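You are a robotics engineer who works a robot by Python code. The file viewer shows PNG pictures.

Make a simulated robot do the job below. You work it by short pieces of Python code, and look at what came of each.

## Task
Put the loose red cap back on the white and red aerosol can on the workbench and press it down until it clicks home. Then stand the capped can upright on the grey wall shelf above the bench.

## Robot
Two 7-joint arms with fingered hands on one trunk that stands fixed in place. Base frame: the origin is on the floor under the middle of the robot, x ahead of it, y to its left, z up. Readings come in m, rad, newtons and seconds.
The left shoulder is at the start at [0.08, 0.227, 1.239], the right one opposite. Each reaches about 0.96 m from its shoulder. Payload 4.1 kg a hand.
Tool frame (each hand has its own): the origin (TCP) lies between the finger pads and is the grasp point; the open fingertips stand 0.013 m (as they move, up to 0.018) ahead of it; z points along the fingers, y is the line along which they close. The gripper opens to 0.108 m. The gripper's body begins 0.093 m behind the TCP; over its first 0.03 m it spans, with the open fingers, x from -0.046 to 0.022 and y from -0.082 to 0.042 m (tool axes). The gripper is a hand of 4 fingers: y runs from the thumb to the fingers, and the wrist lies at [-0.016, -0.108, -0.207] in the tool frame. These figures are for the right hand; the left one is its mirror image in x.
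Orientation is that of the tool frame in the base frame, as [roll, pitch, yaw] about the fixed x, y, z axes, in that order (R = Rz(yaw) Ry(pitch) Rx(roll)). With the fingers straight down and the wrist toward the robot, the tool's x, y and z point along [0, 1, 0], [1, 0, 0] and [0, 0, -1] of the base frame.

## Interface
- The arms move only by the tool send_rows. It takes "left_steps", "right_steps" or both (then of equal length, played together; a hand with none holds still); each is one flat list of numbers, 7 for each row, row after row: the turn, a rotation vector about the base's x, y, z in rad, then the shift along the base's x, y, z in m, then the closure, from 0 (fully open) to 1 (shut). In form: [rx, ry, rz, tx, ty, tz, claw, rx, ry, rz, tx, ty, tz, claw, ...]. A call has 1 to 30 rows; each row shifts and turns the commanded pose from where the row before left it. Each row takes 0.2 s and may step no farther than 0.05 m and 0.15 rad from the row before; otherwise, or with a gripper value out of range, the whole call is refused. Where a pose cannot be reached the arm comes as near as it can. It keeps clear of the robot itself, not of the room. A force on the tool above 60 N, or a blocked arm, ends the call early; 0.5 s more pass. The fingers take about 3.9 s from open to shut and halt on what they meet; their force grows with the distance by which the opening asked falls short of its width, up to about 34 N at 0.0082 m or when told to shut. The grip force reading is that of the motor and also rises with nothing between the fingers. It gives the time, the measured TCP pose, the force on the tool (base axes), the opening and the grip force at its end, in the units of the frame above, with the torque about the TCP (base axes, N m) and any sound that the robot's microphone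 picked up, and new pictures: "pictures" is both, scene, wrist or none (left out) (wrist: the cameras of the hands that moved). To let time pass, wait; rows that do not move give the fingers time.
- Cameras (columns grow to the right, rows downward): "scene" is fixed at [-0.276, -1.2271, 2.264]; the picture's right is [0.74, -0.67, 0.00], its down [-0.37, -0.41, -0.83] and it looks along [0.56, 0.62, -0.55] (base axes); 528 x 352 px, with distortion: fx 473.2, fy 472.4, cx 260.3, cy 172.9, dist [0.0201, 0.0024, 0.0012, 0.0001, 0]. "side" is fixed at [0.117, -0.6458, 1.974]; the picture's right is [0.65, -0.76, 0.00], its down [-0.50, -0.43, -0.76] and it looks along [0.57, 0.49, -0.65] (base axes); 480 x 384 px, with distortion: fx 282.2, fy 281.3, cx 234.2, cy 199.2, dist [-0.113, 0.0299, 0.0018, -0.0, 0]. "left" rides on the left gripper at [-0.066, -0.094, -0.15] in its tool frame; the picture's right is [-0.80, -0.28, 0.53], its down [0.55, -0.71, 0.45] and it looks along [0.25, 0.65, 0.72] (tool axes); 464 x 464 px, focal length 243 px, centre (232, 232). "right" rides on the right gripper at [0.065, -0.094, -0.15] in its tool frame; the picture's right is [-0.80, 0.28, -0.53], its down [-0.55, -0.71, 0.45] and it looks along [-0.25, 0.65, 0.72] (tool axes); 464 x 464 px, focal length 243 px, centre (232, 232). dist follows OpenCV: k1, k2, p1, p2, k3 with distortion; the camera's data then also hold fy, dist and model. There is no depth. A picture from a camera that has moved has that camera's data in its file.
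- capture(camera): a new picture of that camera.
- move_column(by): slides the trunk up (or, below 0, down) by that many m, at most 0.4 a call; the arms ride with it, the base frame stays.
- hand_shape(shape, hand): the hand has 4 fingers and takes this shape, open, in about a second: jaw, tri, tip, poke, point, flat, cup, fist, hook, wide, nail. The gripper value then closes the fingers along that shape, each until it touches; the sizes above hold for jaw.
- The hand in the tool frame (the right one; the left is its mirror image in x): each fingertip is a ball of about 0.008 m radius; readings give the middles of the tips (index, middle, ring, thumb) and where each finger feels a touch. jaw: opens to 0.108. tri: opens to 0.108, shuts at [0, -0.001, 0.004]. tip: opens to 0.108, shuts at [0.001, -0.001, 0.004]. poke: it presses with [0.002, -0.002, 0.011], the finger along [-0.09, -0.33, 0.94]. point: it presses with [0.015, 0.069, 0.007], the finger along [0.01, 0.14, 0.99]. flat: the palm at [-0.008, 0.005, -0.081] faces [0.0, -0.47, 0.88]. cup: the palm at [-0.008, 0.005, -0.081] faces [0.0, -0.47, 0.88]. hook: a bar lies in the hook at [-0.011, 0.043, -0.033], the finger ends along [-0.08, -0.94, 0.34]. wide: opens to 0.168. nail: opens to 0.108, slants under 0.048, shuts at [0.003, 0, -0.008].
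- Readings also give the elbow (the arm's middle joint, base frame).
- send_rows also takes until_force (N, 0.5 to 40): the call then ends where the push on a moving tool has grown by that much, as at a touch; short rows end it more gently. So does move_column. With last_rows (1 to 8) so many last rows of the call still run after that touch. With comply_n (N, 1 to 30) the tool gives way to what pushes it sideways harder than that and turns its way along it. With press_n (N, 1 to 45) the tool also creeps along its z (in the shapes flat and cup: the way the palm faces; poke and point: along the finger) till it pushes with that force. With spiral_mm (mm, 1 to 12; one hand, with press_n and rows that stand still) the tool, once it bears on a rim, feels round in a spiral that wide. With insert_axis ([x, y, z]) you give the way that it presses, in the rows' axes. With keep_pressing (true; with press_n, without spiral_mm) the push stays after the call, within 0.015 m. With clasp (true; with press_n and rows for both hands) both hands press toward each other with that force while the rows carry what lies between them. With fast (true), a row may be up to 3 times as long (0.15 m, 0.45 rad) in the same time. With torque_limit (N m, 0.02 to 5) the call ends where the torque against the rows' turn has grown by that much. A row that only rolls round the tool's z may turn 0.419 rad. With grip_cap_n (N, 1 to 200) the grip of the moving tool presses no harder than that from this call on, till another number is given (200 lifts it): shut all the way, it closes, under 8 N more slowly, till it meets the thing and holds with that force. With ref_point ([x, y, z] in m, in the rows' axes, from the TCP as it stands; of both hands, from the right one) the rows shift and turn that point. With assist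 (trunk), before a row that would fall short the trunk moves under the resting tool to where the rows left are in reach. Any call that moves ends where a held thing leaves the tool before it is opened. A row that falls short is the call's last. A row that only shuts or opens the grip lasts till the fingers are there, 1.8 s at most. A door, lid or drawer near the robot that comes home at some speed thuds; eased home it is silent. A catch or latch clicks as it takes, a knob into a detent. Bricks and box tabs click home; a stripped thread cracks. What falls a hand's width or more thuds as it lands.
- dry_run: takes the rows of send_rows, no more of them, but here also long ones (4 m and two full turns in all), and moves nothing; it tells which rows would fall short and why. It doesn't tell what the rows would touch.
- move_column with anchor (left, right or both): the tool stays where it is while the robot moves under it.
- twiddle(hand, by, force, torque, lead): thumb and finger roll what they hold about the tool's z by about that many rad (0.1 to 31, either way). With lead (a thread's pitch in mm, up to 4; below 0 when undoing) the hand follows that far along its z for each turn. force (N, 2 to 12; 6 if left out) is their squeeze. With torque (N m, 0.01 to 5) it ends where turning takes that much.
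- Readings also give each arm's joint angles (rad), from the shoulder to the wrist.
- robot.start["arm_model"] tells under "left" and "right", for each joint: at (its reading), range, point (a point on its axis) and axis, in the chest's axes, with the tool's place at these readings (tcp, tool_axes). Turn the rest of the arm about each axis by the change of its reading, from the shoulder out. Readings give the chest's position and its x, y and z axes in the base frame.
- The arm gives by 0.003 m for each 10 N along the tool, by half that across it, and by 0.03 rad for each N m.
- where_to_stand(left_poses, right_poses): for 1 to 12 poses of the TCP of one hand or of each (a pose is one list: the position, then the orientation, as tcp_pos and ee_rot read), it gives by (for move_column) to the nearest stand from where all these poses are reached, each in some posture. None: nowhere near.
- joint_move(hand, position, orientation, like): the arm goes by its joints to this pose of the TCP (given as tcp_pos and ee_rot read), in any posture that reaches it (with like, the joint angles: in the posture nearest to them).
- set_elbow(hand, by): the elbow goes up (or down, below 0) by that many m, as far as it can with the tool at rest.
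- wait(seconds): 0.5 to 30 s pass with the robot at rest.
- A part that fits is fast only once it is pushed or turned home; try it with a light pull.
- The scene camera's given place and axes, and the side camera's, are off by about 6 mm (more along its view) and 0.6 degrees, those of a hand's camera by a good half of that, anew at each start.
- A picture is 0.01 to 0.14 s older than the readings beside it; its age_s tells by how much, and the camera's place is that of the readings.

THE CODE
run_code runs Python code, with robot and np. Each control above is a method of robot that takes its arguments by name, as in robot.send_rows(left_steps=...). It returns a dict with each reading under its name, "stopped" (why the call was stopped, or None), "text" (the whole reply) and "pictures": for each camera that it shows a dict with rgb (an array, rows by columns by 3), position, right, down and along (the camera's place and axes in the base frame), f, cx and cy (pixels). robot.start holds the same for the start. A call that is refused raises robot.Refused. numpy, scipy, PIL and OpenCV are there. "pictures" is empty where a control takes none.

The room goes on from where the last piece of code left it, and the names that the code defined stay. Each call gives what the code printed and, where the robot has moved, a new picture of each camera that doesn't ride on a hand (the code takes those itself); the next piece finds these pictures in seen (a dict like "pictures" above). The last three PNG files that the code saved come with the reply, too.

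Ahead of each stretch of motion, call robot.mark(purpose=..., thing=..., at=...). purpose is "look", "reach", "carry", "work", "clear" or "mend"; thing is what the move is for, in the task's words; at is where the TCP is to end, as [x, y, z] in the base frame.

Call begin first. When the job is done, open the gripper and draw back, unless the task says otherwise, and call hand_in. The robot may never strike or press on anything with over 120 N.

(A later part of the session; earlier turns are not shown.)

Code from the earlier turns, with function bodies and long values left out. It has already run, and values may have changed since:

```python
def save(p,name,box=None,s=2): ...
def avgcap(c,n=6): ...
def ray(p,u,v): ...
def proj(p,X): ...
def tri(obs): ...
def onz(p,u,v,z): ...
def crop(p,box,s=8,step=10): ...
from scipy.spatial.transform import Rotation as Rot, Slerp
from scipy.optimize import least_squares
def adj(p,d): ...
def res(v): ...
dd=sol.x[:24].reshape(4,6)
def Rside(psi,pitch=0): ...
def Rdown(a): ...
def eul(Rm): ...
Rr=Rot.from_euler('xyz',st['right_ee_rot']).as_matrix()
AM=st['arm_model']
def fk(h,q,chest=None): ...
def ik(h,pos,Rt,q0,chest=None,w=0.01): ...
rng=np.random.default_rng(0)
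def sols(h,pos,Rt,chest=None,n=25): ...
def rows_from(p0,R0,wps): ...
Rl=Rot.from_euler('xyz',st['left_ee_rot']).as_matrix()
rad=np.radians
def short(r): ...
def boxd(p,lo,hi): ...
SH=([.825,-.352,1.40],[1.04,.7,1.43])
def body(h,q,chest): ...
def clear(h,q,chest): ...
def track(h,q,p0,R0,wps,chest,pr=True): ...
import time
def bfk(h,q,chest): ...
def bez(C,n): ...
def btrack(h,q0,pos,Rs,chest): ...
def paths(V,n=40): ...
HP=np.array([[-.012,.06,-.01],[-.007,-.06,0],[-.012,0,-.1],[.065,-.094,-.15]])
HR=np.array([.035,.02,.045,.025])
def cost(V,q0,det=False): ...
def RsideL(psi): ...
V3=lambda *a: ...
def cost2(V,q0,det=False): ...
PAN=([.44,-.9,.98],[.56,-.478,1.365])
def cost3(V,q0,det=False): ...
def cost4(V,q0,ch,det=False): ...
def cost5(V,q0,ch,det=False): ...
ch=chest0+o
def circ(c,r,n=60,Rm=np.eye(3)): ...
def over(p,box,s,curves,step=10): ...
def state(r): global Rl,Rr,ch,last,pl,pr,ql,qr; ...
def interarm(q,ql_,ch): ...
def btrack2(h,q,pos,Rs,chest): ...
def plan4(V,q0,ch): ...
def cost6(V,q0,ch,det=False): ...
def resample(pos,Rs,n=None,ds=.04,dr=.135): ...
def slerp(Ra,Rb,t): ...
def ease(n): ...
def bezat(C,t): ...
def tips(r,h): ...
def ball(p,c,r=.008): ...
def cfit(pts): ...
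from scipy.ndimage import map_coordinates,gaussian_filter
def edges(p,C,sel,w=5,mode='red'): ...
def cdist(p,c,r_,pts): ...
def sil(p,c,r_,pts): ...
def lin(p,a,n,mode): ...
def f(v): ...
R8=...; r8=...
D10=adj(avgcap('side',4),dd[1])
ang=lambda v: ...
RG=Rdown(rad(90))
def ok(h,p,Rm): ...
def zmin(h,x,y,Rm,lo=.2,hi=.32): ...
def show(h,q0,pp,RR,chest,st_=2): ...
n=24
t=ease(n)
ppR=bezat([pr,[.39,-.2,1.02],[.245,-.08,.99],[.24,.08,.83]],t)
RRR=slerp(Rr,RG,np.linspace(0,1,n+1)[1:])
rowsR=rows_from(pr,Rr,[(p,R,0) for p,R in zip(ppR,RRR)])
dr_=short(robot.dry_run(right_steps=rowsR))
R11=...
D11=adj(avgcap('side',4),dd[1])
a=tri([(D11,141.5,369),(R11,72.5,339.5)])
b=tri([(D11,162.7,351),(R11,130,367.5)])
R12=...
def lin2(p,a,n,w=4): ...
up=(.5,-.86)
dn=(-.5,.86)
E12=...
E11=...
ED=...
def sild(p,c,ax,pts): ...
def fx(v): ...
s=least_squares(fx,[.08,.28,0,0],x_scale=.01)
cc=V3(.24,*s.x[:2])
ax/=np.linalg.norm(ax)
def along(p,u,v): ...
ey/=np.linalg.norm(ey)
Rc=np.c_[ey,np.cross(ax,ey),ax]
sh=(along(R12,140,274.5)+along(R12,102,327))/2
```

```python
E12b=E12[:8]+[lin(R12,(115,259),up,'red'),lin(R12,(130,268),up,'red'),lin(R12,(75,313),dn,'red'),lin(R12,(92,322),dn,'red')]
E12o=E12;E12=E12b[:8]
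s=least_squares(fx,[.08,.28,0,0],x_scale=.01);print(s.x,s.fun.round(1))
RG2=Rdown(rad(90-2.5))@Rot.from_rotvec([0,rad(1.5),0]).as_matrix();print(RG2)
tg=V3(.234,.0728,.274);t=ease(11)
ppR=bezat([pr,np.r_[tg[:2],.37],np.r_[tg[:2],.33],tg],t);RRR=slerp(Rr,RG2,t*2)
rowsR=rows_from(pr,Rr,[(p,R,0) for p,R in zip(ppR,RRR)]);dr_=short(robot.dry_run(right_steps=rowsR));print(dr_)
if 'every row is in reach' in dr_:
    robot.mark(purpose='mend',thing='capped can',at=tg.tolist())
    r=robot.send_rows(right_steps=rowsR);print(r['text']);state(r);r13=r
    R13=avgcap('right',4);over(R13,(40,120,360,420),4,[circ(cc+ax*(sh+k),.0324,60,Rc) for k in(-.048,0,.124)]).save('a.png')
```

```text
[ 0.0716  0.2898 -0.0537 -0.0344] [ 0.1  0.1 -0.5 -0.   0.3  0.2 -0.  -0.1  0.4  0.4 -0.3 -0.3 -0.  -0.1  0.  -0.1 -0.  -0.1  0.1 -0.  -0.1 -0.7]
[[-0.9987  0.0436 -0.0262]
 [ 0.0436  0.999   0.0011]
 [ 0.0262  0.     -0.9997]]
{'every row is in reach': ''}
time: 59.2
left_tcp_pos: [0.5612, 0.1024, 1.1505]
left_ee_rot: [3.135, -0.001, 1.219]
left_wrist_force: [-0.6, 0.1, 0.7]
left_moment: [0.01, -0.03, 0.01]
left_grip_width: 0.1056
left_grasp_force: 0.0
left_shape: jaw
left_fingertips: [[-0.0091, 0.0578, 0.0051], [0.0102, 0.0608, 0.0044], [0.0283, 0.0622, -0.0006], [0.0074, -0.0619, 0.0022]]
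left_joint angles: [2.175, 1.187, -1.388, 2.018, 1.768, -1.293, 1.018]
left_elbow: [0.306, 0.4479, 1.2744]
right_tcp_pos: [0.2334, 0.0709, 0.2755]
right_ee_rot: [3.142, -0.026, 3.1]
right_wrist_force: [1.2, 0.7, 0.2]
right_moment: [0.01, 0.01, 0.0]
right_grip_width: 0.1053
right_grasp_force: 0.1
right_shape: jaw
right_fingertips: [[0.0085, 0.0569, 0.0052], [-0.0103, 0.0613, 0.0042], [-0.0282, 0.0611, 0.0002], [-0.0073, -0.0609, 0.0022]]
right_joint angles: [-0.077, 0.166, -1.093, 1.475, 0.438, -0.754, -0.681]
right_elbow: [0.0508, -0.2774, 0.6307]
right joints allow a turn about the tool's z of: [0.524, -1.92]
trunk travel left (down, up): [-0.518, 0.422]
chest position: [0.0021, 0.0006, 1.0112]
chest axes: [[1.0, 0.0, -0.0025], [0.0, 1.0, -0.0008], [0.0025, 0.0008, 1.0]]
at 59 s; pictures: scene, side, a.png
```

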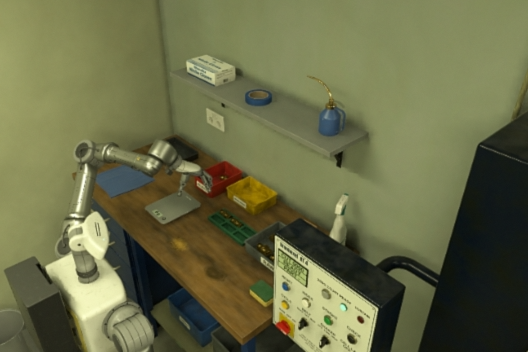

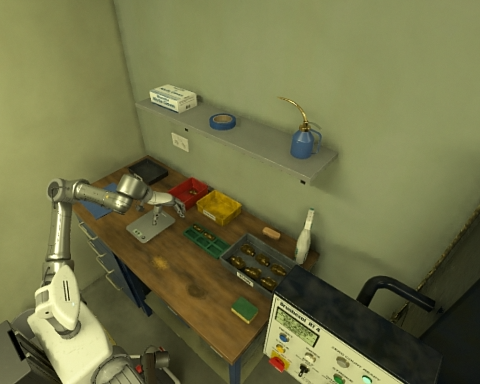

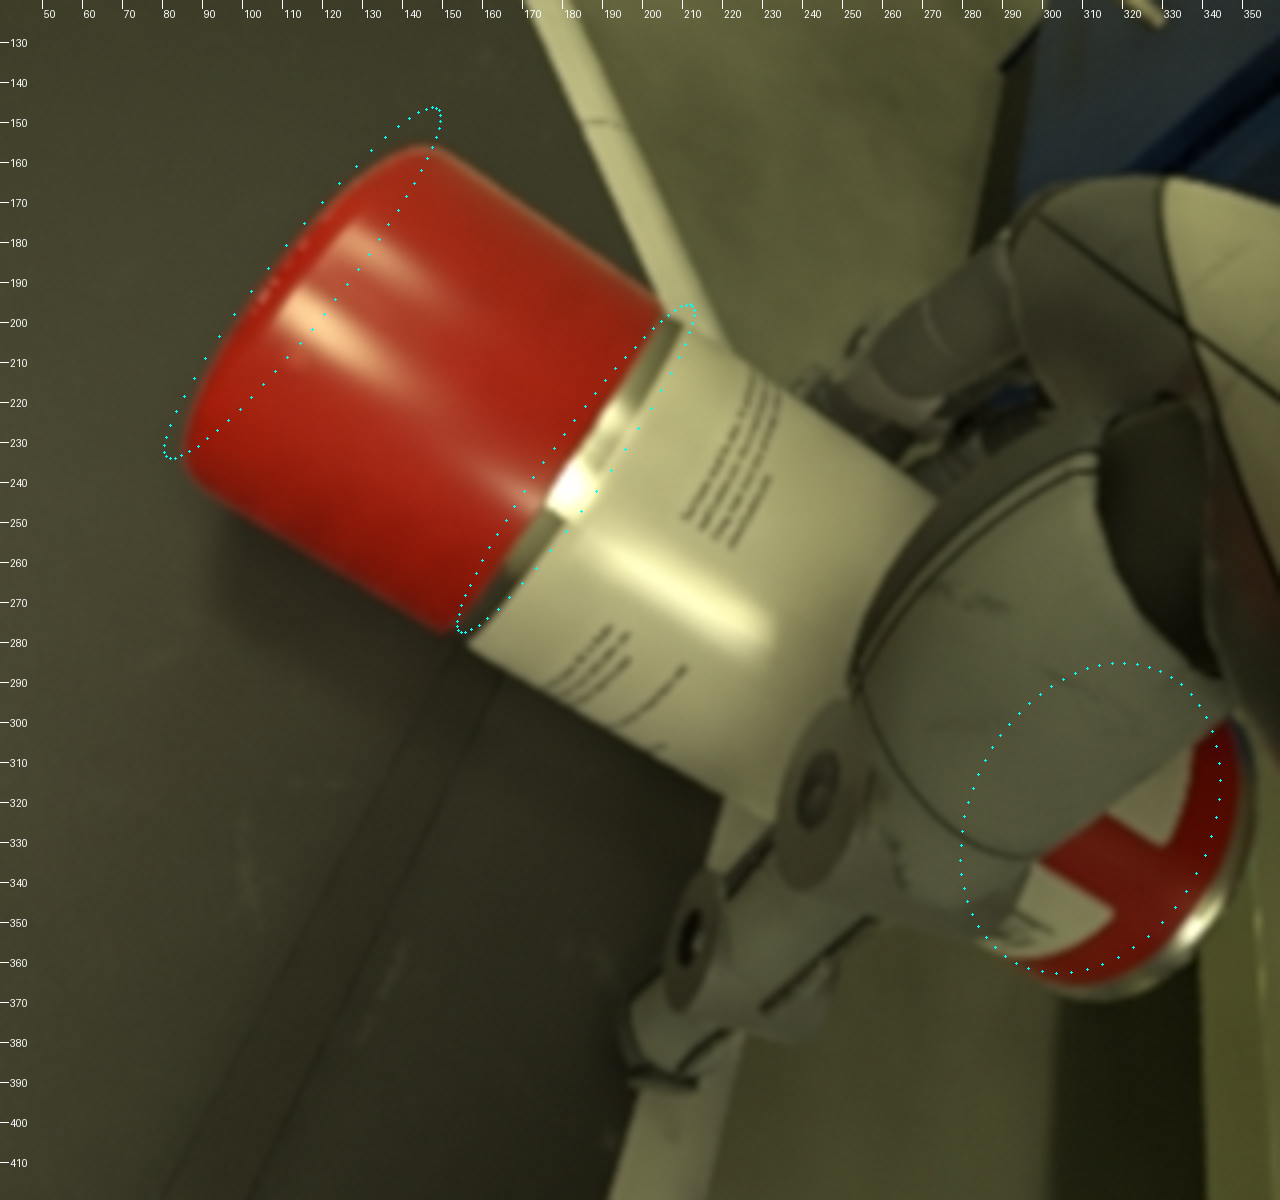

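```python
E13=[lin2(R13,a,up) for a in[(245,225.5),(260,235),(270,241.5)]]+[lin(R13,(202,194),up,'red')]+[lin2(R13,a,dn) for a in[(160,283.5),(185,298),(210,312.5)]]
def fx2(v):
    c=V3(.24,v[0],v[1]);ax=V3(1,v[2],v[3]);ax/=np.linalg.norm(ax)
    return np.r_[fx(v),sild(R13,c,ax,E13)/.6]
s=least_squares(fx2,[.08,.28,0,0],x_scale=.01);print(s.x,s.fun.round(1))
cc=V3(.24,*s.x[:2]);ax=V3(1,*s.x[2:]);ax/=np.linalg.norm(ax)
print('tool',Rr.T@(cc-pr),Rr.T@ax)
sh=(along(R13,210,201)+along(R13,156,281))/2;print(sh)
ey=np.cross([0,0,1],ax);ey/=np.linalg.norm(ey);Rc=np.c_[ey,np.cross(ax,ey),ax]
over(R13,(40,120,360,420),4,[circ(cc+ax*(sh+k),.0324,60,Rc) for k in(-.048,0,.124)]).save('a.png')
```

```text
[ 0.072   0.288  -0.0572 -0.0052] [ 1.7  1.5  0.3  0.4  0.3  0.  -0.2 -0.2  0.4  0.4 -0.3 -0.3  0.  -0.   0.1 -0.1  0.  -0.1  0.2 -0.1 -0.2 -0.7  0.   0.3 -0.2  0.1  1.4  1.4  1.5]
tool [-0.0062  0.0013 -0.0127] [-0.9997 -0.0155 -0.0208]
-0.0535889232173922
at 59 s; pictures: a.png
```

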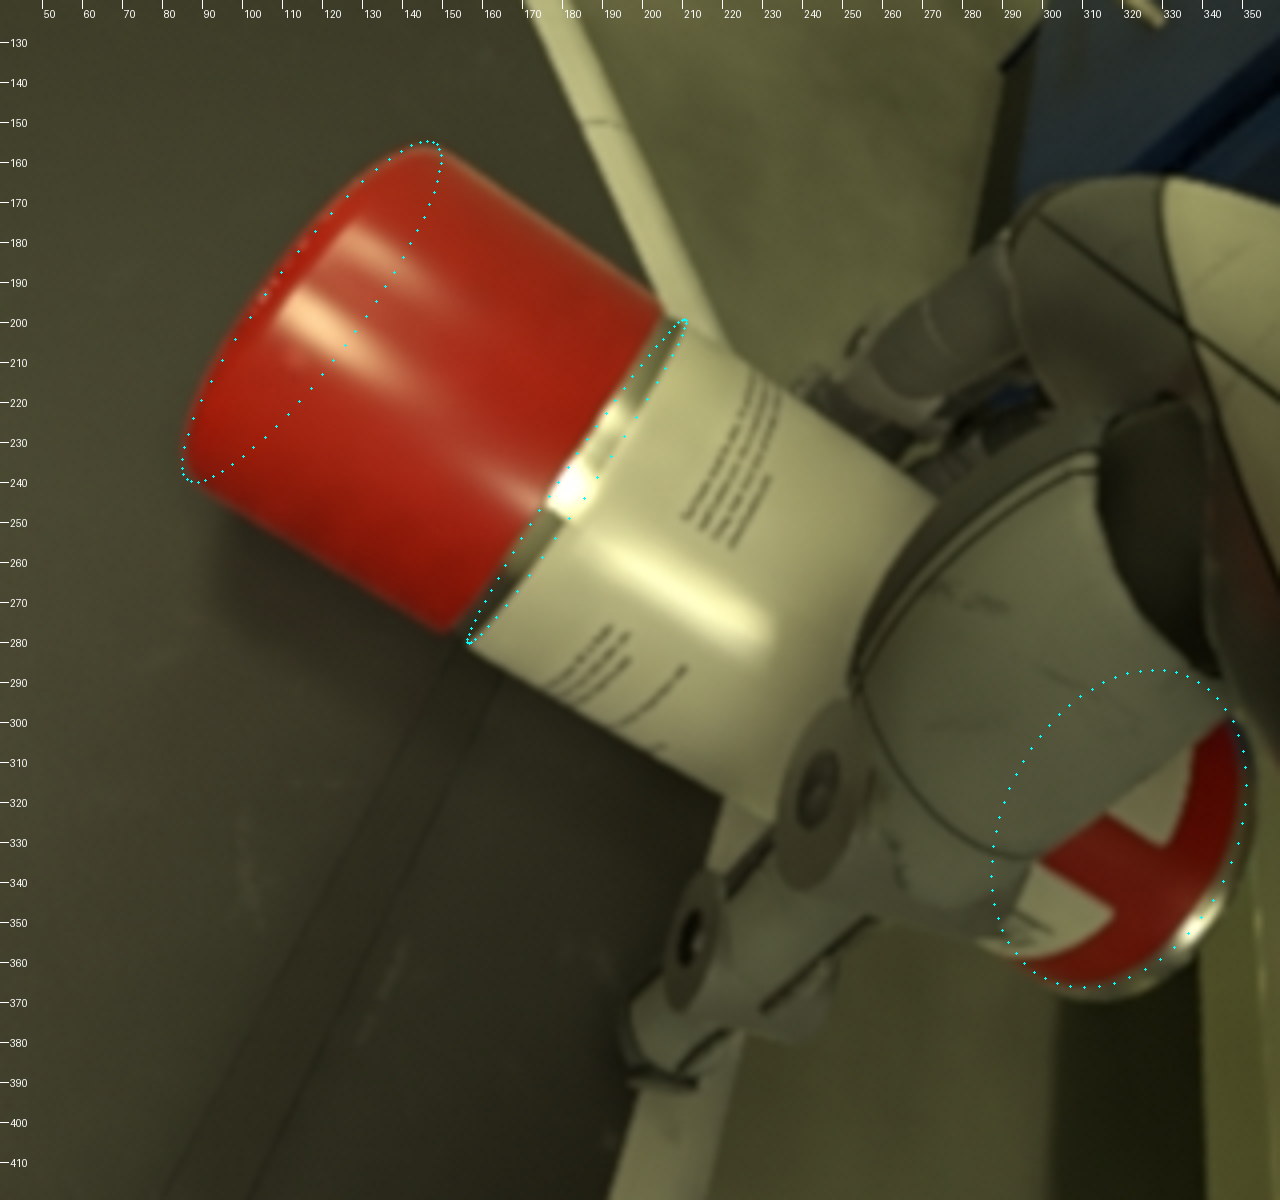

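```python
robot.mark(purpose='mend',thing='capped can',at=[.2334,.072,.274])
rv=np.cross(-Rr[:,0],ax)
r=robot.send_rows(right_steps=[*map(float,rv),0,.0008,-.0015,.1, 0,0,0,0,0,0,1],grip_cap_n=200);print('\n'.join(l for l in r['text'].split('\n') if not l.startswith('left')));state(r);r14=r
R14=avgcap('right',3);over(R14,(40,120,360,420),3,[circ(cc+ax*(sh+k),.0324,60,Rc) for k in(-.048,0,.124)]).save('a.png')
def rt(r): print('\n'.join(l for l in r['text'].split('\n') if not l.startswith('left')))
if r['right_grasp_force']>20 and r['right_grip_width']>.04:
    r=robot.send_rows(right_steps=[0,0,0,0,0,.003,1, 0,0,0,0,0,.005,1, 0,0,0,0,0,.007,1, 0,0,0,0,0,.005,1]);rt(r);state(r);r15=r
    R15=avgcap('right',3);crop(R15,(40,120,360,420),3).save('b.png')
```

```text
time: 62.6
right_tcp_pos: [0.234, 0.073, 0.2731]
right_ee_rot: [3.14, -0.011, 3.088]
right_wrist_force: [0.3, -0.7, 0.1]
right_moment: [0.0, 0.06, 0.04]
right_grip_width: 0.0535
right_grasp_force: 34.4
right_shape: jaw
right_fingertips: [[0.0081, 0.0406, 0.005], [-0.0104, 0.0357, 0.0053], [-0.0282, 0.038, -0.0001], [-0.0021, -0.0256, 0.0026]]
right_touch: [[0.0098, 0.0408, -0.0159], [-0.0099, 0.0312, 0.0026], [-0.0266, 0.0327, -0.0027], [-0.0022, -0.0235, -0.0026]]
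right_joint angles: [-0.093, 0.157, -1.087, 1.468, 0.405, -0.733, -0.675]
right_elbow: [0.0481, -0.2736, 0.6301]
right joints allow a turn about the tool's z of: [0.524, -1.92]
trunk travel left (down, up): [-0.518, 0.422]
chest position: [0.0021, 0.0006, 1.0112]
chest axes: [[1.0, 0.0, -0.0025], [0.0, 1.0, -0.0008], [0.0025, 0.0008, 1.0]]
time: 64.7
right_tcp_pos: [0.2347, 0.0729, 0.2952]
right_ee_rot: [3.14, -0.01, 3.088]
right_wrist_force: [-0.2, -0.5, -2.1]
right_moment: [-0.01, 0.0, -0.02]
right_grip_width: 0.0533
right_grasp_force: 33.9
right_shape: jaw
right_fingertips: [[0.0089, 0.0406, 0.006], [-0.0088, 0.0347, 0.0053], [-0.027, 0.038, 0.0001], [-0.0021, -0.0256, 0.0026]]
right_touch: [[0.0099, 0.0387, -0.0155], [-0.0091, 0.0305, 0.0015], [-0.0268, 0.0341, -0.0033], [-0.002, -0.0223, -0.0034]]
right_joint angles: [-0.105, 0.175, -1.086, 1.552, 0.379, -0.792, -0.646]
right_elbow: [0.0419, -0.2766, 0.6269]
right joints allow a turn about the tool's z of: [0.524, -2.269]
trunk travel left (down, up): [-0.518, 0.422]
chest position: [0.0021, 0.0006, 1.0112]
chest axes: [[1.0, 0.0, -0.0025], [0.0, 1.0, -0.0008], [0.0025, 0.0008, 1.0]]
at 65 s; pictures: scene, side, a.png, b.png
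```

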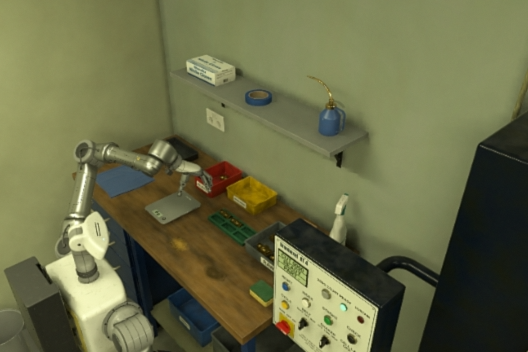

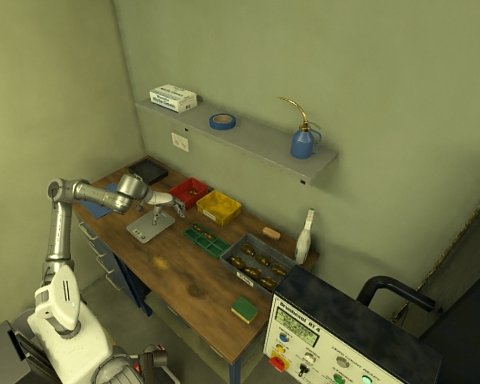

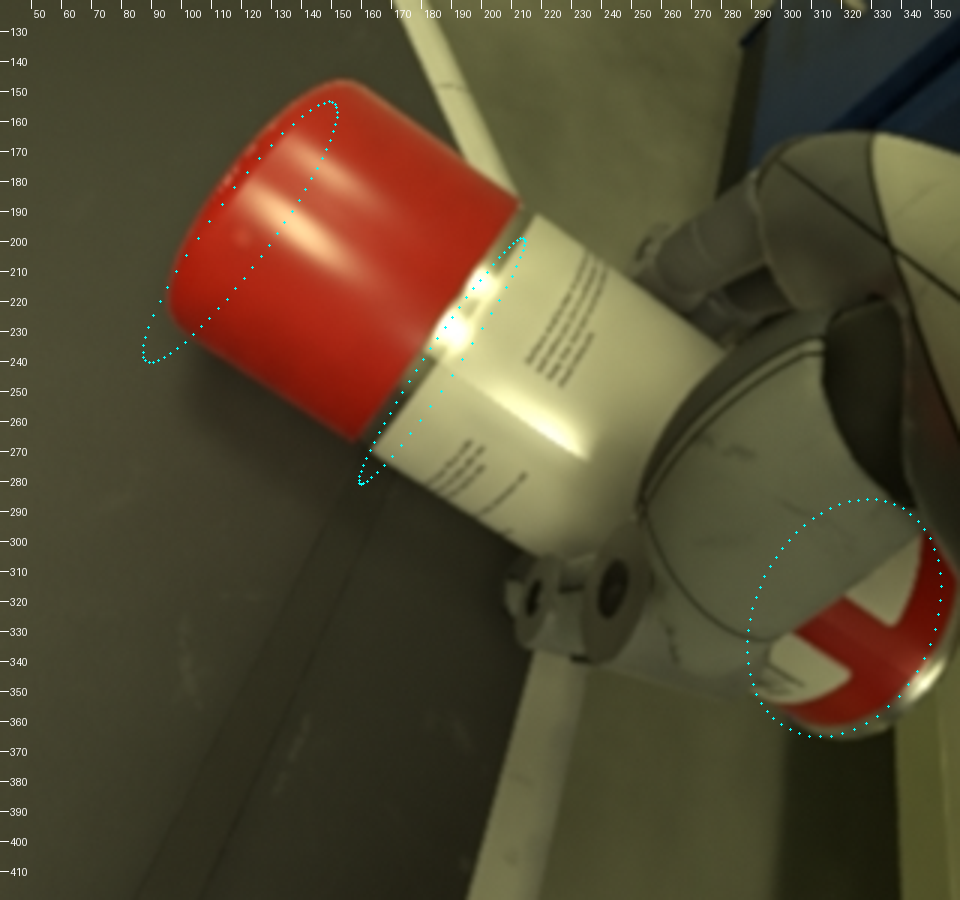

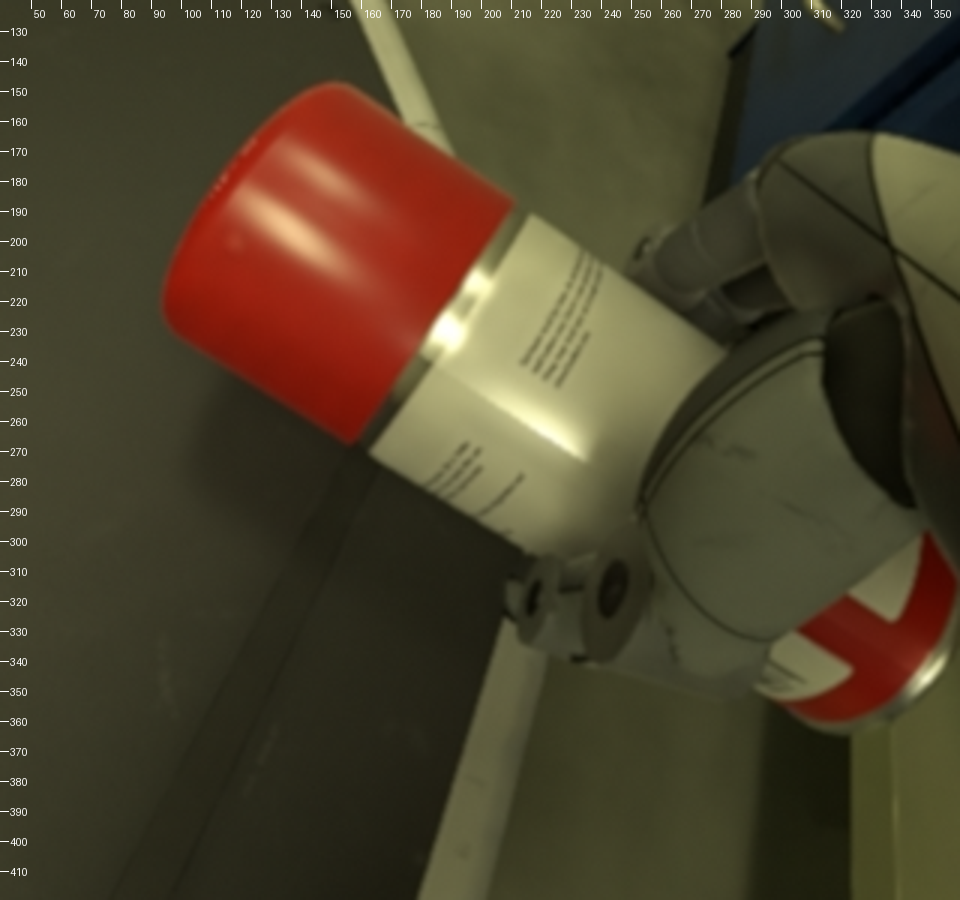

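```python
robot.mark(purpose='mend',thing='capped can',at=[.235,.073,.695])
r=robot.move_column(by=0.4,anchor='left');print(r['text']);state(r);r16=r
R16=avgcap('right',4);crop(R16,(40,120,380,420),4).save('b.png')
```

```text
time: 71.2
left_tcp_pos: [0.5619, 0.103, 1.1509]
left_ee_rot: [3.135, 0.001, 1.219]
left_wrist_force: [0.0, -0.5, -0.1]
left_moment: [-0.01, -0.01, 0.0]
left_grip_width: 0.1056
left_grasp_force: 0.1
left_shape: jaw
left_fingertips: [[-0.0091, 0.0578, 0.0051], [0.0102, 0.0608, 0.0044], [0.0283, 0.0622, -0.0006], [0.0074, -0.0619, 0.0022]]
left_joint angles: [1.45, 1.045, -1.737, 2.325, 0.597, -1.051, 1.59]
left_elbow: [0.3898, 0.4722, 1.4589]
right_tcp_pos: [0.2355, 0.0732, 0.6948]
right_ee_rot: [3.14, -0.01, 3.088]
right_wrist_force: [0.8, 0.0, -3.2]
right_moment: [-0.05, 0.01, -0.02]
right_grip_width: 0.0533
right_grasp_force: 33.9
right_shape: jaw
right_fingertips: [[0.0092, 0.0399, 0.0065], [-0.0079, 0.0339, 0.005], [-0.027, 0.0368, -0.0003], [-0.0023, -0.0268, 0.0017]]
right_touch: [[0.0113, 0.0391, -0.0154], [-0.0081, 0.0319, 0.003], [-0.0254, 0.0321, -0.0033], [-0.0019, -0.0227, -0.0036]]
right_joint angles: [-0.113, 0.169, -1.077, 1.55, 0.377, -0.796, -0.658]
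right_elbow: [0.0405, -0.2789, 1.0291]
trunk travel left (down, up): [-0.918, 0.022]
chest position: [0.0043, 0.0022, 1.4113]
chest axes: [[1.0, 0.0, -0.0028], [0.0, 1.0, -0.0009], [0.0028, 0.0009, 1.0]]
at 71 s; pictures: scene, side, b.png
```

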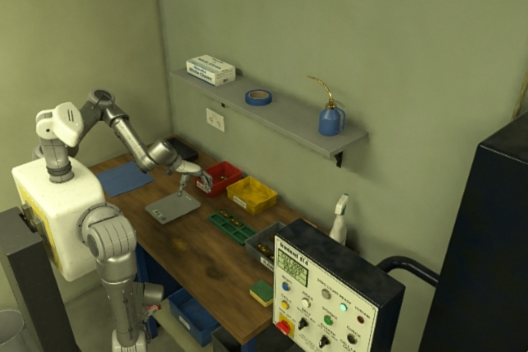

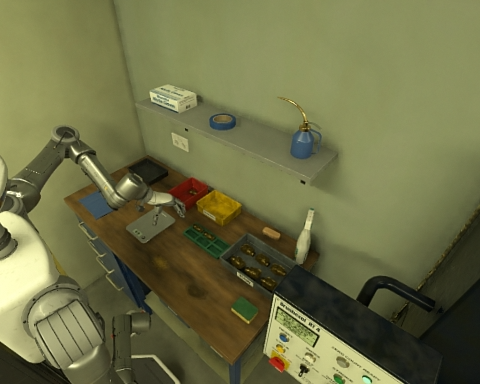

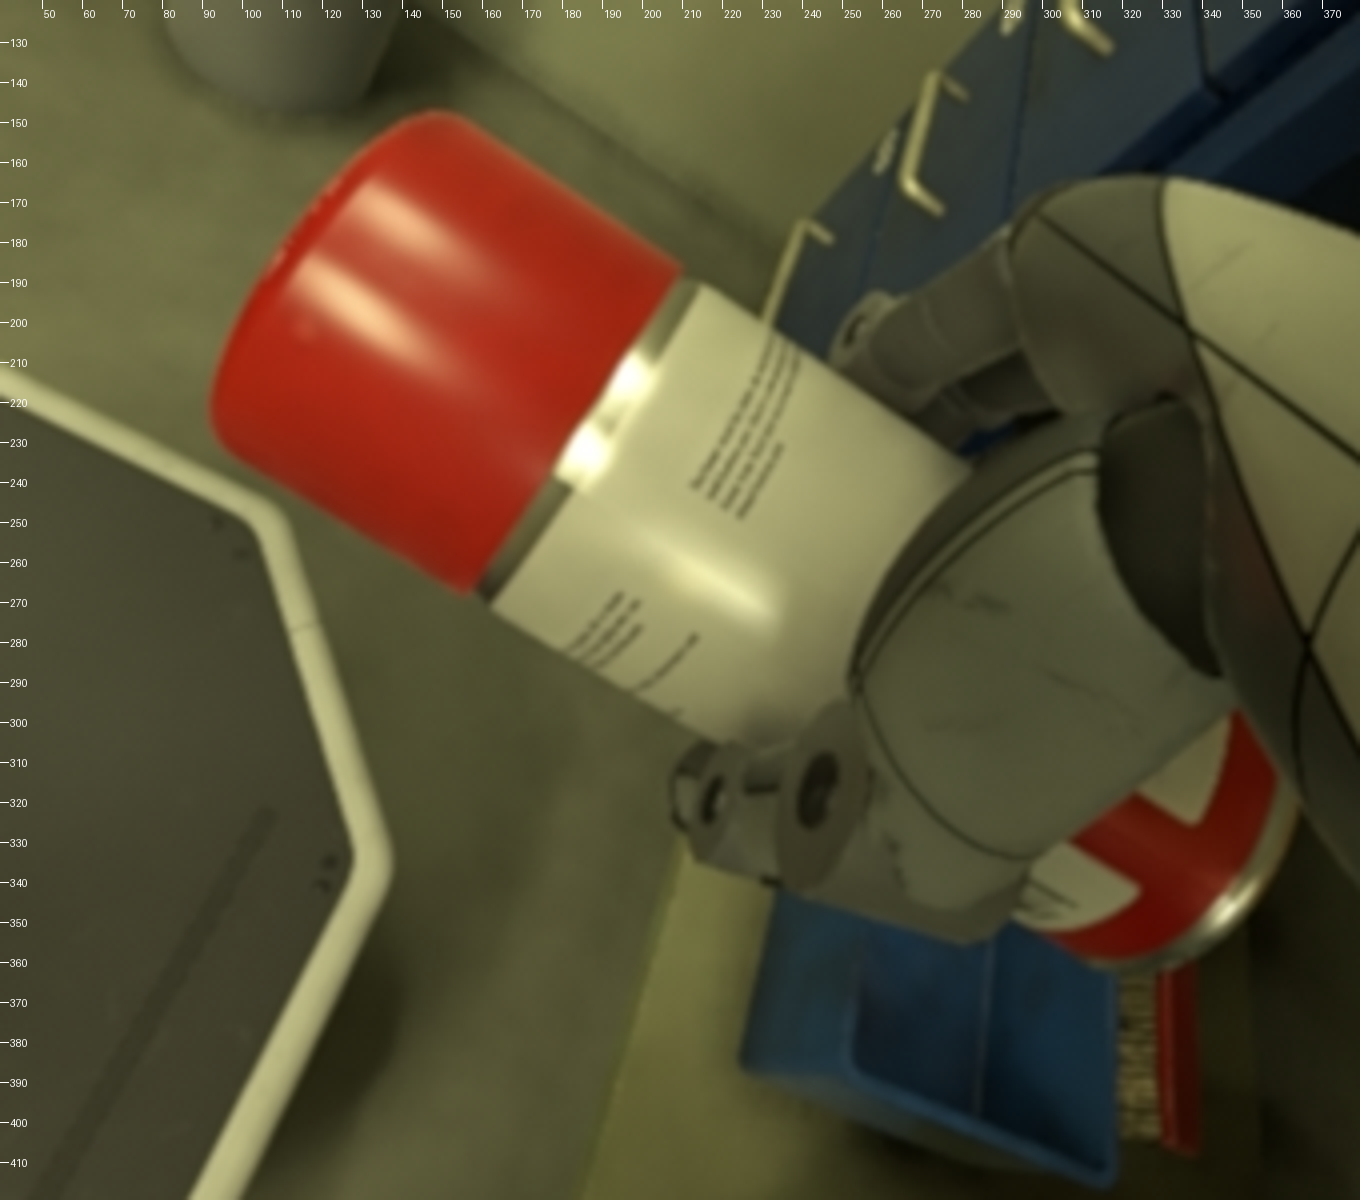

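```python
def lin3(p,a,n,w=3):
    f=p['rgb'].sum(2);s=np.arange(-w,w,.1);n=np.array(n)/np.linalg.norm(n)
    G=0
    for c in range(3):
        v=map_coordinates(p['rgb'][...,c],[a[1]+s*n[1],a[0]+s*n[0]],order=3);G=G+gaussian_filter(np.gradient(v),4)**2
    return np.array(a)+s[np.argmax(G)]*n
def intool(p,r):
    T=Rot.from_euler('xyz',r['right_ee_rot']).as_matrix();q=dict(p)
    for k in('right','down','along'): q[k]=T.T@p[k]
    q['position']=T.T@(p['position']-np.array(r['right_tcp_pos']));return q
def cdist2(p,C,pts):
    uv=proj(p,C);k=np.linalg.norm(pts[:,None]-uv[None],axis=2).argmin(1);tn=np.gradient(uv,axis=0)[k];tn/=np.linalg.norm(tn,axis=1)[:,None]
    return np.cross(tn,pts-uv[k])
def canmodel(v):
    a=V3(1,v[3],v[4]);a/=np.linalg.norm(a);e=np.cross([0,0,1],a);e/=np.linalg.norm(e);return v[:3],a,np.c_[e,np.cross(a,e),a]
def fitcan(p,r,side,shoulder,bottom,top):
    q=intool(p,r)
    def f(v):
        c,a,Rc=canmodel(v)
        return np.r_[sild(q,c,a,side),cdist2(q,circ(c,.0324,720,Rc),np.array(shoulder)),cdist2(q,circ(c-.1255*a,.0324,720,Rc),np.array(bottom)),cdist2(q,circ(c+.0475*a,.0295,720,Rc),np.array(top))]
    s=least_squares(f,[.05,.003,-.008,0,0],x_scale=[.001,.001,.001,.01,.01]);print(s.x,s.fun.round(1));return s.x,q
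v8,q8=fitcan(R8,r8,[lin3(R8,a,up) for a in[(200,213.5),(220,226.5),(240,240),(260,253.5)]]+[lin3(R8,a,dn) for a in[(160,297),(180,308)]],[lin3(R8,a,(.82,.57),2) for a in[(187,225),(163,262),(152,278)]],[lin3(R8,a,n,2) for a,n in[((328.5,325),(1,0)),((320,348),(.85,.5)),((305,363),(.5,.85))]],[lin3(R8,a,(-.82,-.57)) for a in[(112,185),(95,205),(83,224)]])
v16,q16=fitcan(R16,r16,[lin3(R16,a,up) for a in[(220,193.5),(240,206.5),(260,220),(278,232.5)]]+[lin3(R16,a,dn) for a in[(168,275.5),(190,289),(210,301.5)]],[lin3(R16,a,(.82,.57),2) for a in[(209,203),(176,252),(168,263)]],[lin3(R16,a,n,2) for a,n in[((362,328),(1,.3)),((347,352),(.7,.7)),((328,362.5),(.2,1))]],[lin3(R16,a,(-.82,-.57)) for a in[(130,157),(110,181),(97,204)]])
c,a,Rc=canmodel(v16);over(q16,(40,120,380,420),3,[circ(c,.0324,60,Rc),circ(c-.1255*a,.0324,60,Rc),circ(c+.0475*a,.0295,60,Rc)]).save('a.png')
# path
Rs_=Rside(rad(25));endS=V3(.925,-.03,1.54)
rvS=Rot.from_matrix(Rs_@Rr.T).as_rotvec();print(rvS)
Rmid=Rot.from_rotvec(rvS/2).as_matrix()@Rr
CP=np.array([[.08,.007,-.018],[.01,.007,-.018],[-.06,.007,-.018]]);LBp=np.array([b[0] for b in body('left',ql,ch)]);LBr=np.array([b[1] for b in body('left',ql,ch)])
def pathS(V,n=44):
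    N=len(V);C=np.concatenate([np.tile(np.r_[pr,-rvS/2],(N,1,1)),V.reshape(N,-1,6),np.tile(np.r_[endS-[.12,.03,-.03],rvS/2],(N,1,1)),np.tile(np.r_[endS,rvS/2],(N,1,1))],1);B=bez(C,n)
    return B[...,:3],Rot.from_rotvec(B[...,3:].reshape(-1,3)).as_matrix().reshape(N,n,3,3)@Rmid,B
def costS(V,det=False):
    pos,Rs,B=pathS(V);Qs,PT,E=btrack2('right',np.tile(qr,(len(V),1)),pos,Rs,ch);lo,hi=np.array(AM['right']['range']).T
    Lp=np.linalg.norm(np.diff(pos,axis=1),axis=2).sum(1);Lr=np.linalg.norm(np.diff(B[...,3:],axis=1),axis=2).sum(1)
    hp=pos[:,:,None]+np.einsum('nkij,mj->nkmi',Rs,np.r_[CP,HP]);arm=np.stack([PT[:,:,3],(PT[:,:,3]+PT[:,:,5])/2,PT[:,:,5],PT[:,:,6]],2)
    allp=np.concatenate([hp,arm],2);rr=np.r_[[.038]*3,HR,[.065]*4]
    cp=(boxd(allp,*PAN)-rr).min((1,2));cb=(boxd(allp,[.38,-.4,0],[1.04,1.2,.91])-rr).min((1,2));cs=(boxd(allp,*SH)-rr)[:,:-5].min((1,2))
    ct=(boxd(hp[:,:,:3],[-.15,-.17,1.05],[.16,.17,1.8])-.038).min((1,2));cl_=(np.linalg.norm(allp[:,:,:,None]-LBp,axis=-1)-rr[:,None]-LBr).min((1,2,3))
    marg=np.minimum(Qs-lo,hi-Qs).min((1,2));j6=Qs[:,:,5].max(1)
    c=Lp+.1*Lr+.05*np.linalg.norm(np.diff(Qs,axis=1),axis=2).sum(1)+10*(np.maximum(0,.1-cp)+np.maximum(0,.045-cb)+np.maximum(0,.045-cs)+np.maximum(0,.07-ct)+np.maximum(0,.09-cl_))+5*np.maximum(0,.12-marg)+3*np.maximum(0,j6+.55)+5*np.maximum(0,-.05-Qs[:,:,1].min(1))
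    return (c,Lp,Lr,cp,cb,cs,ct,cl_,marg,j6,Qs,pos,PT,Rs) if det else c
mu=np.array([np.r_[.23,.02,1.0,-rvS*.4],np.r_[.4,-.15,1.05,0*rvS],np.r_[.72,-.17,1.2,rvS/2],np.r_[.65,-.12,1.6,rvS/2]]).ravel();Cv=np.diag(np.tile([.05]*3+[.2]*3,4)**2);t0=time.time()
for it in range(120):
    V=rng.multivariate_normal(mu,Cv,150);V[0]=mu;c=costS(V);i=np.argsort(c)[:25];Dv=V[i]-mu;Cv=.8*Cv+.2*Dv.T@Dv/25*1.1;mu=V[i].mean(0)
    if time.time()-t0>40:break
bS=V[i[0]];d=costS(bS[None],True);print(it,np.ravel(d[:10]));print(np.c_[d[11][0],d[10][0],d[12][0,:,3],d[13][0,:,:,0]][::3].round(2))
print(short(robot.dry_run(right_steps=rows_from(pr,Rr,[(p,R,1) for p,R in zip(d[11][0,1::2],d[13][0,1::2])]))))
```

```text
[ 0.0537 -0.0012  0.0017 -0.0173 -0.0121] [ 0.   0.1  0.2 -0.5 -0.7  1.3  0.3 -0.5 -0.2  0.1  1.  -1.2 -0.5  1.4 -0.7]
[ 0.0506  0.0052 -0.0187  0.031   0.0498] [-0.7 -0.3 -0.3 -0.4 -0.5 -0.6 -0.6  0.1  0.3  0.4  0.9 -1.3  1.  -1.  -0.1  0.2]
[ 1.9591  0.3812 -1.9553]
119 [ 1.8516  1.2398  3.0963  0.1033  0.0451  0.0451  0.0701  0.0901  0.121  -0.5896]
[[ 0.24  0.07  0.69 -0.11  0.18 -1.07  1.55  0.39 -0.79 -0.66  0.04 -0.28  1.03 -1.    0.05  0.01]
 [ 0.23  0.03  0.84 -0.38  0.36 -0.99  2.08  0.21 -0.72 -0.6  -0.07 -0.34  1.07 -0.95  0.27 -0.15]
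 [ 0.25  0.01  0.91 -0.48  0.41 -0.93  2.27  0.18 -0.63 -0.57 -0.1  -0.35  1.09 -0.89  0.41 -0.2 ]
 [ 0.29 -0.    0.95 -0.45  0.44 -0.86  2.34  0.26 -0.59 -0.52 -0.09 -0.37  1.08 -0.86  0.48 -0.17]
 [ 0.34 -0.03  0.98 -0.34  0.49 -0.76  2.38  0.42 -0.6  -0.41 -0.04 -0.39  1.08 -0.84  0.53 -0.09]
 [ 0.4  -0.05  1.02 -0.2   0.55 -0.63  2.39  0.6  -0.64 -0.26  0.02 -0.42  1.08 -0.82  0.57  0.02]
 [ 0.46 -0.08  1.08 -0.05  0.58 -0.48  2.39  0.75 -0.73 -0.05  0.08 -0.43  1.08 -0.78  0.61  0.15]
 [ 0.53 -0.1   1.16  0.13  0.55 -0.33  2.38  0.8  -0.89  0.22  0.15 -0.42  1.09 -0.68  0.67  0.29]
 [ 0.59 -0.1   1.26  0.36  0.48 -0.22  2.34  0.74 -1.08  0.55  0.24 -0.4   1.1  -0.54  0.72  0.43]
 [ 0.65 -0.1   1.36  0.62  0.39 -0.17  2.24  0.57 -1.27  0.85  0.33 -0.35  1.15 -0.36  0.75  0.56]
 [ 0.71 -0.08  1.45  0.87  0.29 -0.16  2.07  0.34 -1.4   1.11  0.4  -0.29  1.2  -0.16  0.7   0.7 ]
 [ 0.77 -0.06  1.53  1.06  0.17 -0.16  1.84  0.06 -1.4   1.34  0.44 -0.23  1.25 -0.01  0.56  0.83]
 [ 0.82 -0.05  1.56  1.17  0.06 -0.14  1.59 -0.23 -1.29  1.62  0.44 -0.17  1.28  0.06  0.36  0.93]
 [ 0.86 -0.04  1.56  1.22 -0.02 -0.11  1.33 -0.5  -1.13  1.97  0.44 -0.14  1.3   0.05  0.15  0.99]
 [ 0.91 -0.03  1.55  1.27 -0.05 -0.1   1.06 -0.69 -0.97  2.32  0.44 -0.13  1.31  0.01  0.01  1.  ]]
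{'every row is in reach': ''}
at 71 s; pictures: scene, side, a.png
```

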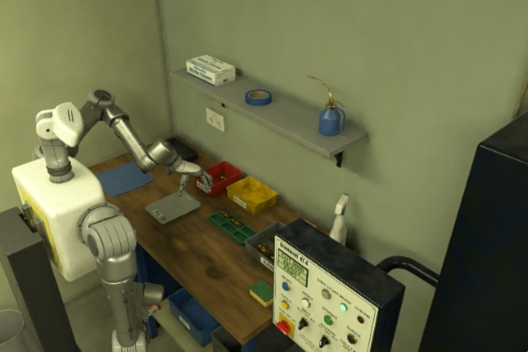

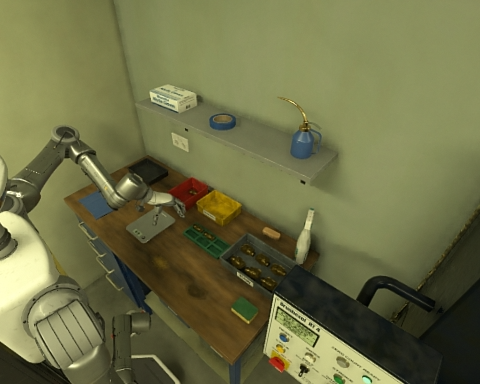

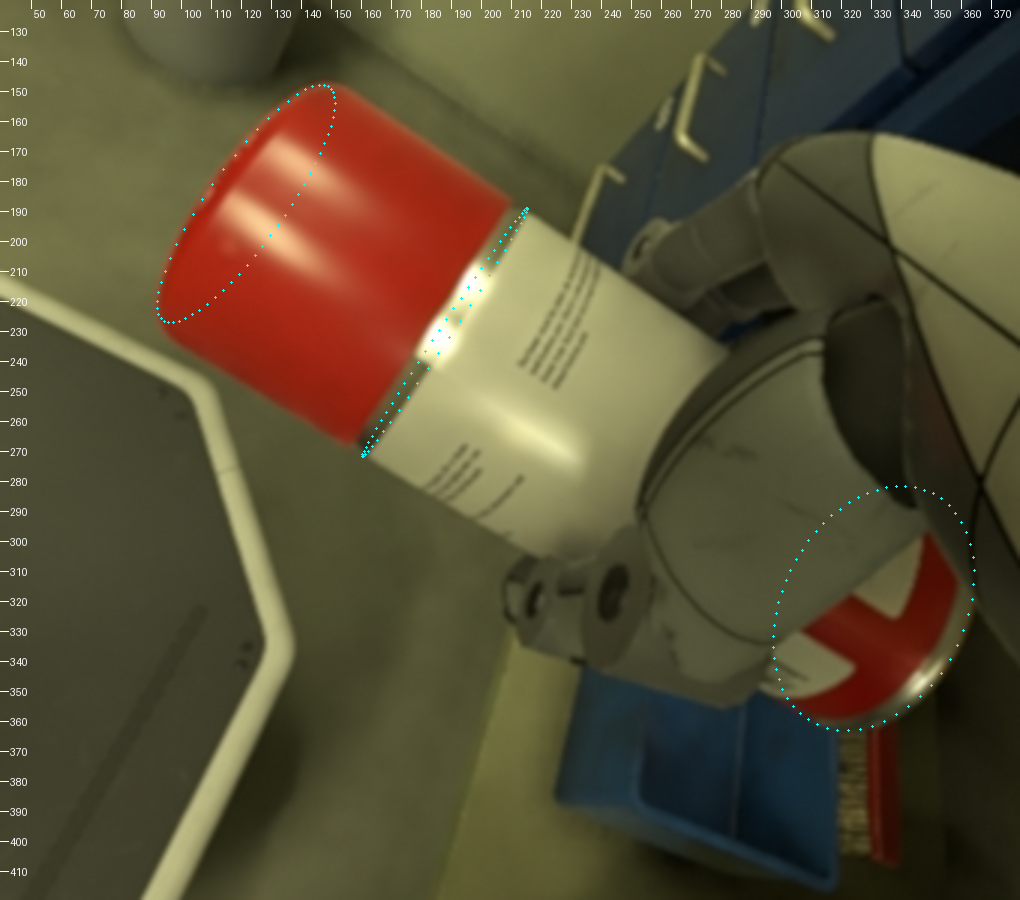

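```python
posA=d[11][0,:22];RsA=d[13][0,:22]
pp,RR=resample(posA,RsA,n=200,ds=.04,dr=.2);pp=np.r_[[pr],pp];RR=np.r_[[Rr],RR]
idx=np.round(ease(24)*200).astype(int);ppR=pp[idx];RRR=RR[idx]
aT=V3(1,.042,.058);aT/=np.linalg.norm(aT)
def Rup(aT,psi): return Rside(rad(psi))@Rot.from_rotvec(np.cross(aT,[1,0,0])).as_matrix()
Rf=Rup(aT,25);print(Rf@aT)
t=ease(28);pB=bezat([ppR[-1],[.64,-.13,1.28],[.68,-.12,1.58],[.82,-.07,1.575],[.925,-.03,1.53]],t);RB=slerp(RRR[-1],Rf,t/.7)
q=show('right',qr,ppR,RRR,ch,6);show('right',q,pB,RB,ch,3)
Qs,_,_=btrack2('right',q[None],pB[None],RB[None],ch);print(min(interarm(a,ql,ch) for a in Qs[0]))
rowsR=rows_from(pr,Rr,[(p,R,1) for p,R in zip(ppR,RRR)]);dr_=short(robot.dry_run(right_steps=rowsR));print(dr_)
dr2=short(robot.dry_run(right_steps=rows_from(pr,Rr,[(p,R,1) for p,R in zip(np.r_[ppR[1::2],pB[1::2]],np.r_[RRR[1::2],RB[1::2]])])));print(dr2)
if 'every row is in reach' in dr_:
    robot.mark(purpose='carry',thing='capped can',at=[.925,-.03,1.503])
    r=robot.send_rows(right_steps=rowsR);rt(r);state(r);r17=r
    R17=avgcap('right',3);over(intool(R17,r17),(40,120,380,420),3,[circ(c_,.0324,60,canmodel(v16)[2]) for c_ in(v16[:3],v16[:3]-.1255*canmodel(v16)[1])]).save('a.png')
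```

```text
[ 0.0001 -0.      1.    ]
[0.235 0.068 0.709] [-0.14  0.2  -1.06  1.62  0.37 -0.8  -0.65] elb [ 0.03 -0.29  1.03] wr [ 0.24 -0.05  0.91] [0.365, 0.69, 0.066]
[0.235 0.031 0.84 ] [-0.39  0.36 -0.98  2.09  0.21 -0.72 -0.6 ] elb [-0.07 -0.34  1.07] wr [ 0.18 -0.12  1.02] [0.372, 0.679, 0.09]
[ 0.335 -0.023  0.98 ] [-0.36  0.48 -0.77  2.37  0.4  -0.6  -0.43] elb [-0.05 -0.39  1.08] wr [ 0.23 -0.2   1.1 ] [0.28, 0.561, 0.082]
[ 0.467 -0.079  1.086] [-0.04  0.57 -0.46  2.39  0.76 -0.75 -0.03] elb [ 0.08 -0.43  1.08] wr [ 0.36 -0.26  1.19] [0.156, 0.384, 0.158]
[ 0.526 -0.095  1.159] [ 0.12  0.54 -0.32  2.38  0.8  -0.89  0.22] elb [ 0.15 -0.42  1.09] wr [ 0.41 -0.28  1.25] [0.12, 0.29, 0.228]
[ 0.535 -0.098  1.169] [ 0.13  0.53 -0.3   2.37  0.8  -0.89  0.25] elb [ 0.15 -0.42  1.08] wr [ 0.41 -0.28  1.25] [0.118, 0.277, 0.225]
[ 0.566 -0.106  1.214] [ 0.18  0.44 -0.22  2.35  0.74 -0.9   0.39] elb [ 0.17 -0.39  1.07] wr [ 0.43 -0.28  1.27] [0.115, 0.226, 0.212]
[ 0.604 -0.112  1.283] [ 0.28  0.29 -0.14  2.34  0.59 -0.96  0.6 ] elb [ 0.21 -0.33  1.07] wr [ 0.44 -0.28  1.31] [0.126, 0.163, 0.182]
[ 0.646 -0.113  1.368] [ 0.45  0.09 -0.06  2.3   0.32 -1.07  0.84] elb [ 0.27 -0.25  1.08] wr [ 0.45 -0.25  1.37] [0.161, 0.109, 0.158]
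[ 0.694 -0.107  1.451] [ 0.67 -0.14  0.01  2.16 -0.05 -1.11  1.05] elb [ 0.32 -0.15  1.13] wr [ 0.48 -0.19  1.43] [0.219, 0.077, 0.184]
[ 0.747 -0.093  1.512] [ 0.91 -0.35  0.15  1.9  -0.47 -1.    1.33] elb [ 0.35 -0.06  1.19] wr [ 0.52 -0.13  1.48] [0.298, 0.07, 0.246]
[ 0.802 -0.075  1.543] [ 1.12 -0.45  0.32  1.57 -0.87 -0.86  1.74] elb [ 0.36 -0.02  1.25] wr [ 0.57 -0.06  1.51] [0.344, 0.069, 0.305]
[ 0.854 -0.057  1.549] [ 1.21 -0.38  0.37  1.33 -0.94 -0.77  1.92] elb [ 0.39 -0.03  1.28] wr [ 0.62 -0.05  1.52] [0.334, 0.073, 0.331]
[ 0.896 -0.041  1.541] [ 1.27 -0.32  0.39  1.1  -1.05 -0.69  2.12] elb [ 0.4  -0.05  1.3 ] wr [ 0.66 -0.03  1.51] [0.325, 0.05, 0.351]
[ 0.925 -0.03   1.53 ] [ 1.31 -0.26  0.38  0.92 -1.15 -0.64  2.31] elb [ 0.42 -0.06  1.32] wr [ 0.69 -0.02  1.5 ] [0.316, 0.036, 0.366]
0.017
{'every row is in reach': ''}
{'every row is in reach': ''}
time: 77.3
right_tcp_pos: [0.5258, -0.0945, 1.1593]
right_ee_rot: [2.509, -0.286, 2.364]
right_wrist_force: [0.1, 0.5, -2.6]
right_moment: [0.05, -0.03, 0.03]
right_grip_width: 0.0393
right_grasp_force: 34.2
right_shape: jaw
right_fingertips: [[0.0085, 0.0337, 0.0031], [-0.0092, 0.0196, 0.0017], [-0.0266, 0.0278, -0.002], [0.0005, -0.0174, 0.0006]]
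right_touch: [[0.0108, 0.0376, -0.0255], [-0.0088, 0.0355, -0.0194], [-0.0306, 0.0371, -0.055], [0.0002, -0.0248, -0.0249]]
right_joint angles: [0.124, 0.534, -0.335, 2.395, 0.773, -0.908, 0.23]
right_elbow: [0.15, -0.4246, 1.0832]
right joints allow a turn about the tool's z of: [1.396, -5.411]
trunk travel left (down, up): [-0.918, 0.022]
chest position: [0.0059, -0.0006, 1.411]
chest axes: [[1.0, 0.0, -0.0036], [0.0, 1.0, 0.0001], [0.0036, -0.0001, 1.0]]
at 77 s; pictures: scene, side, a.png
```

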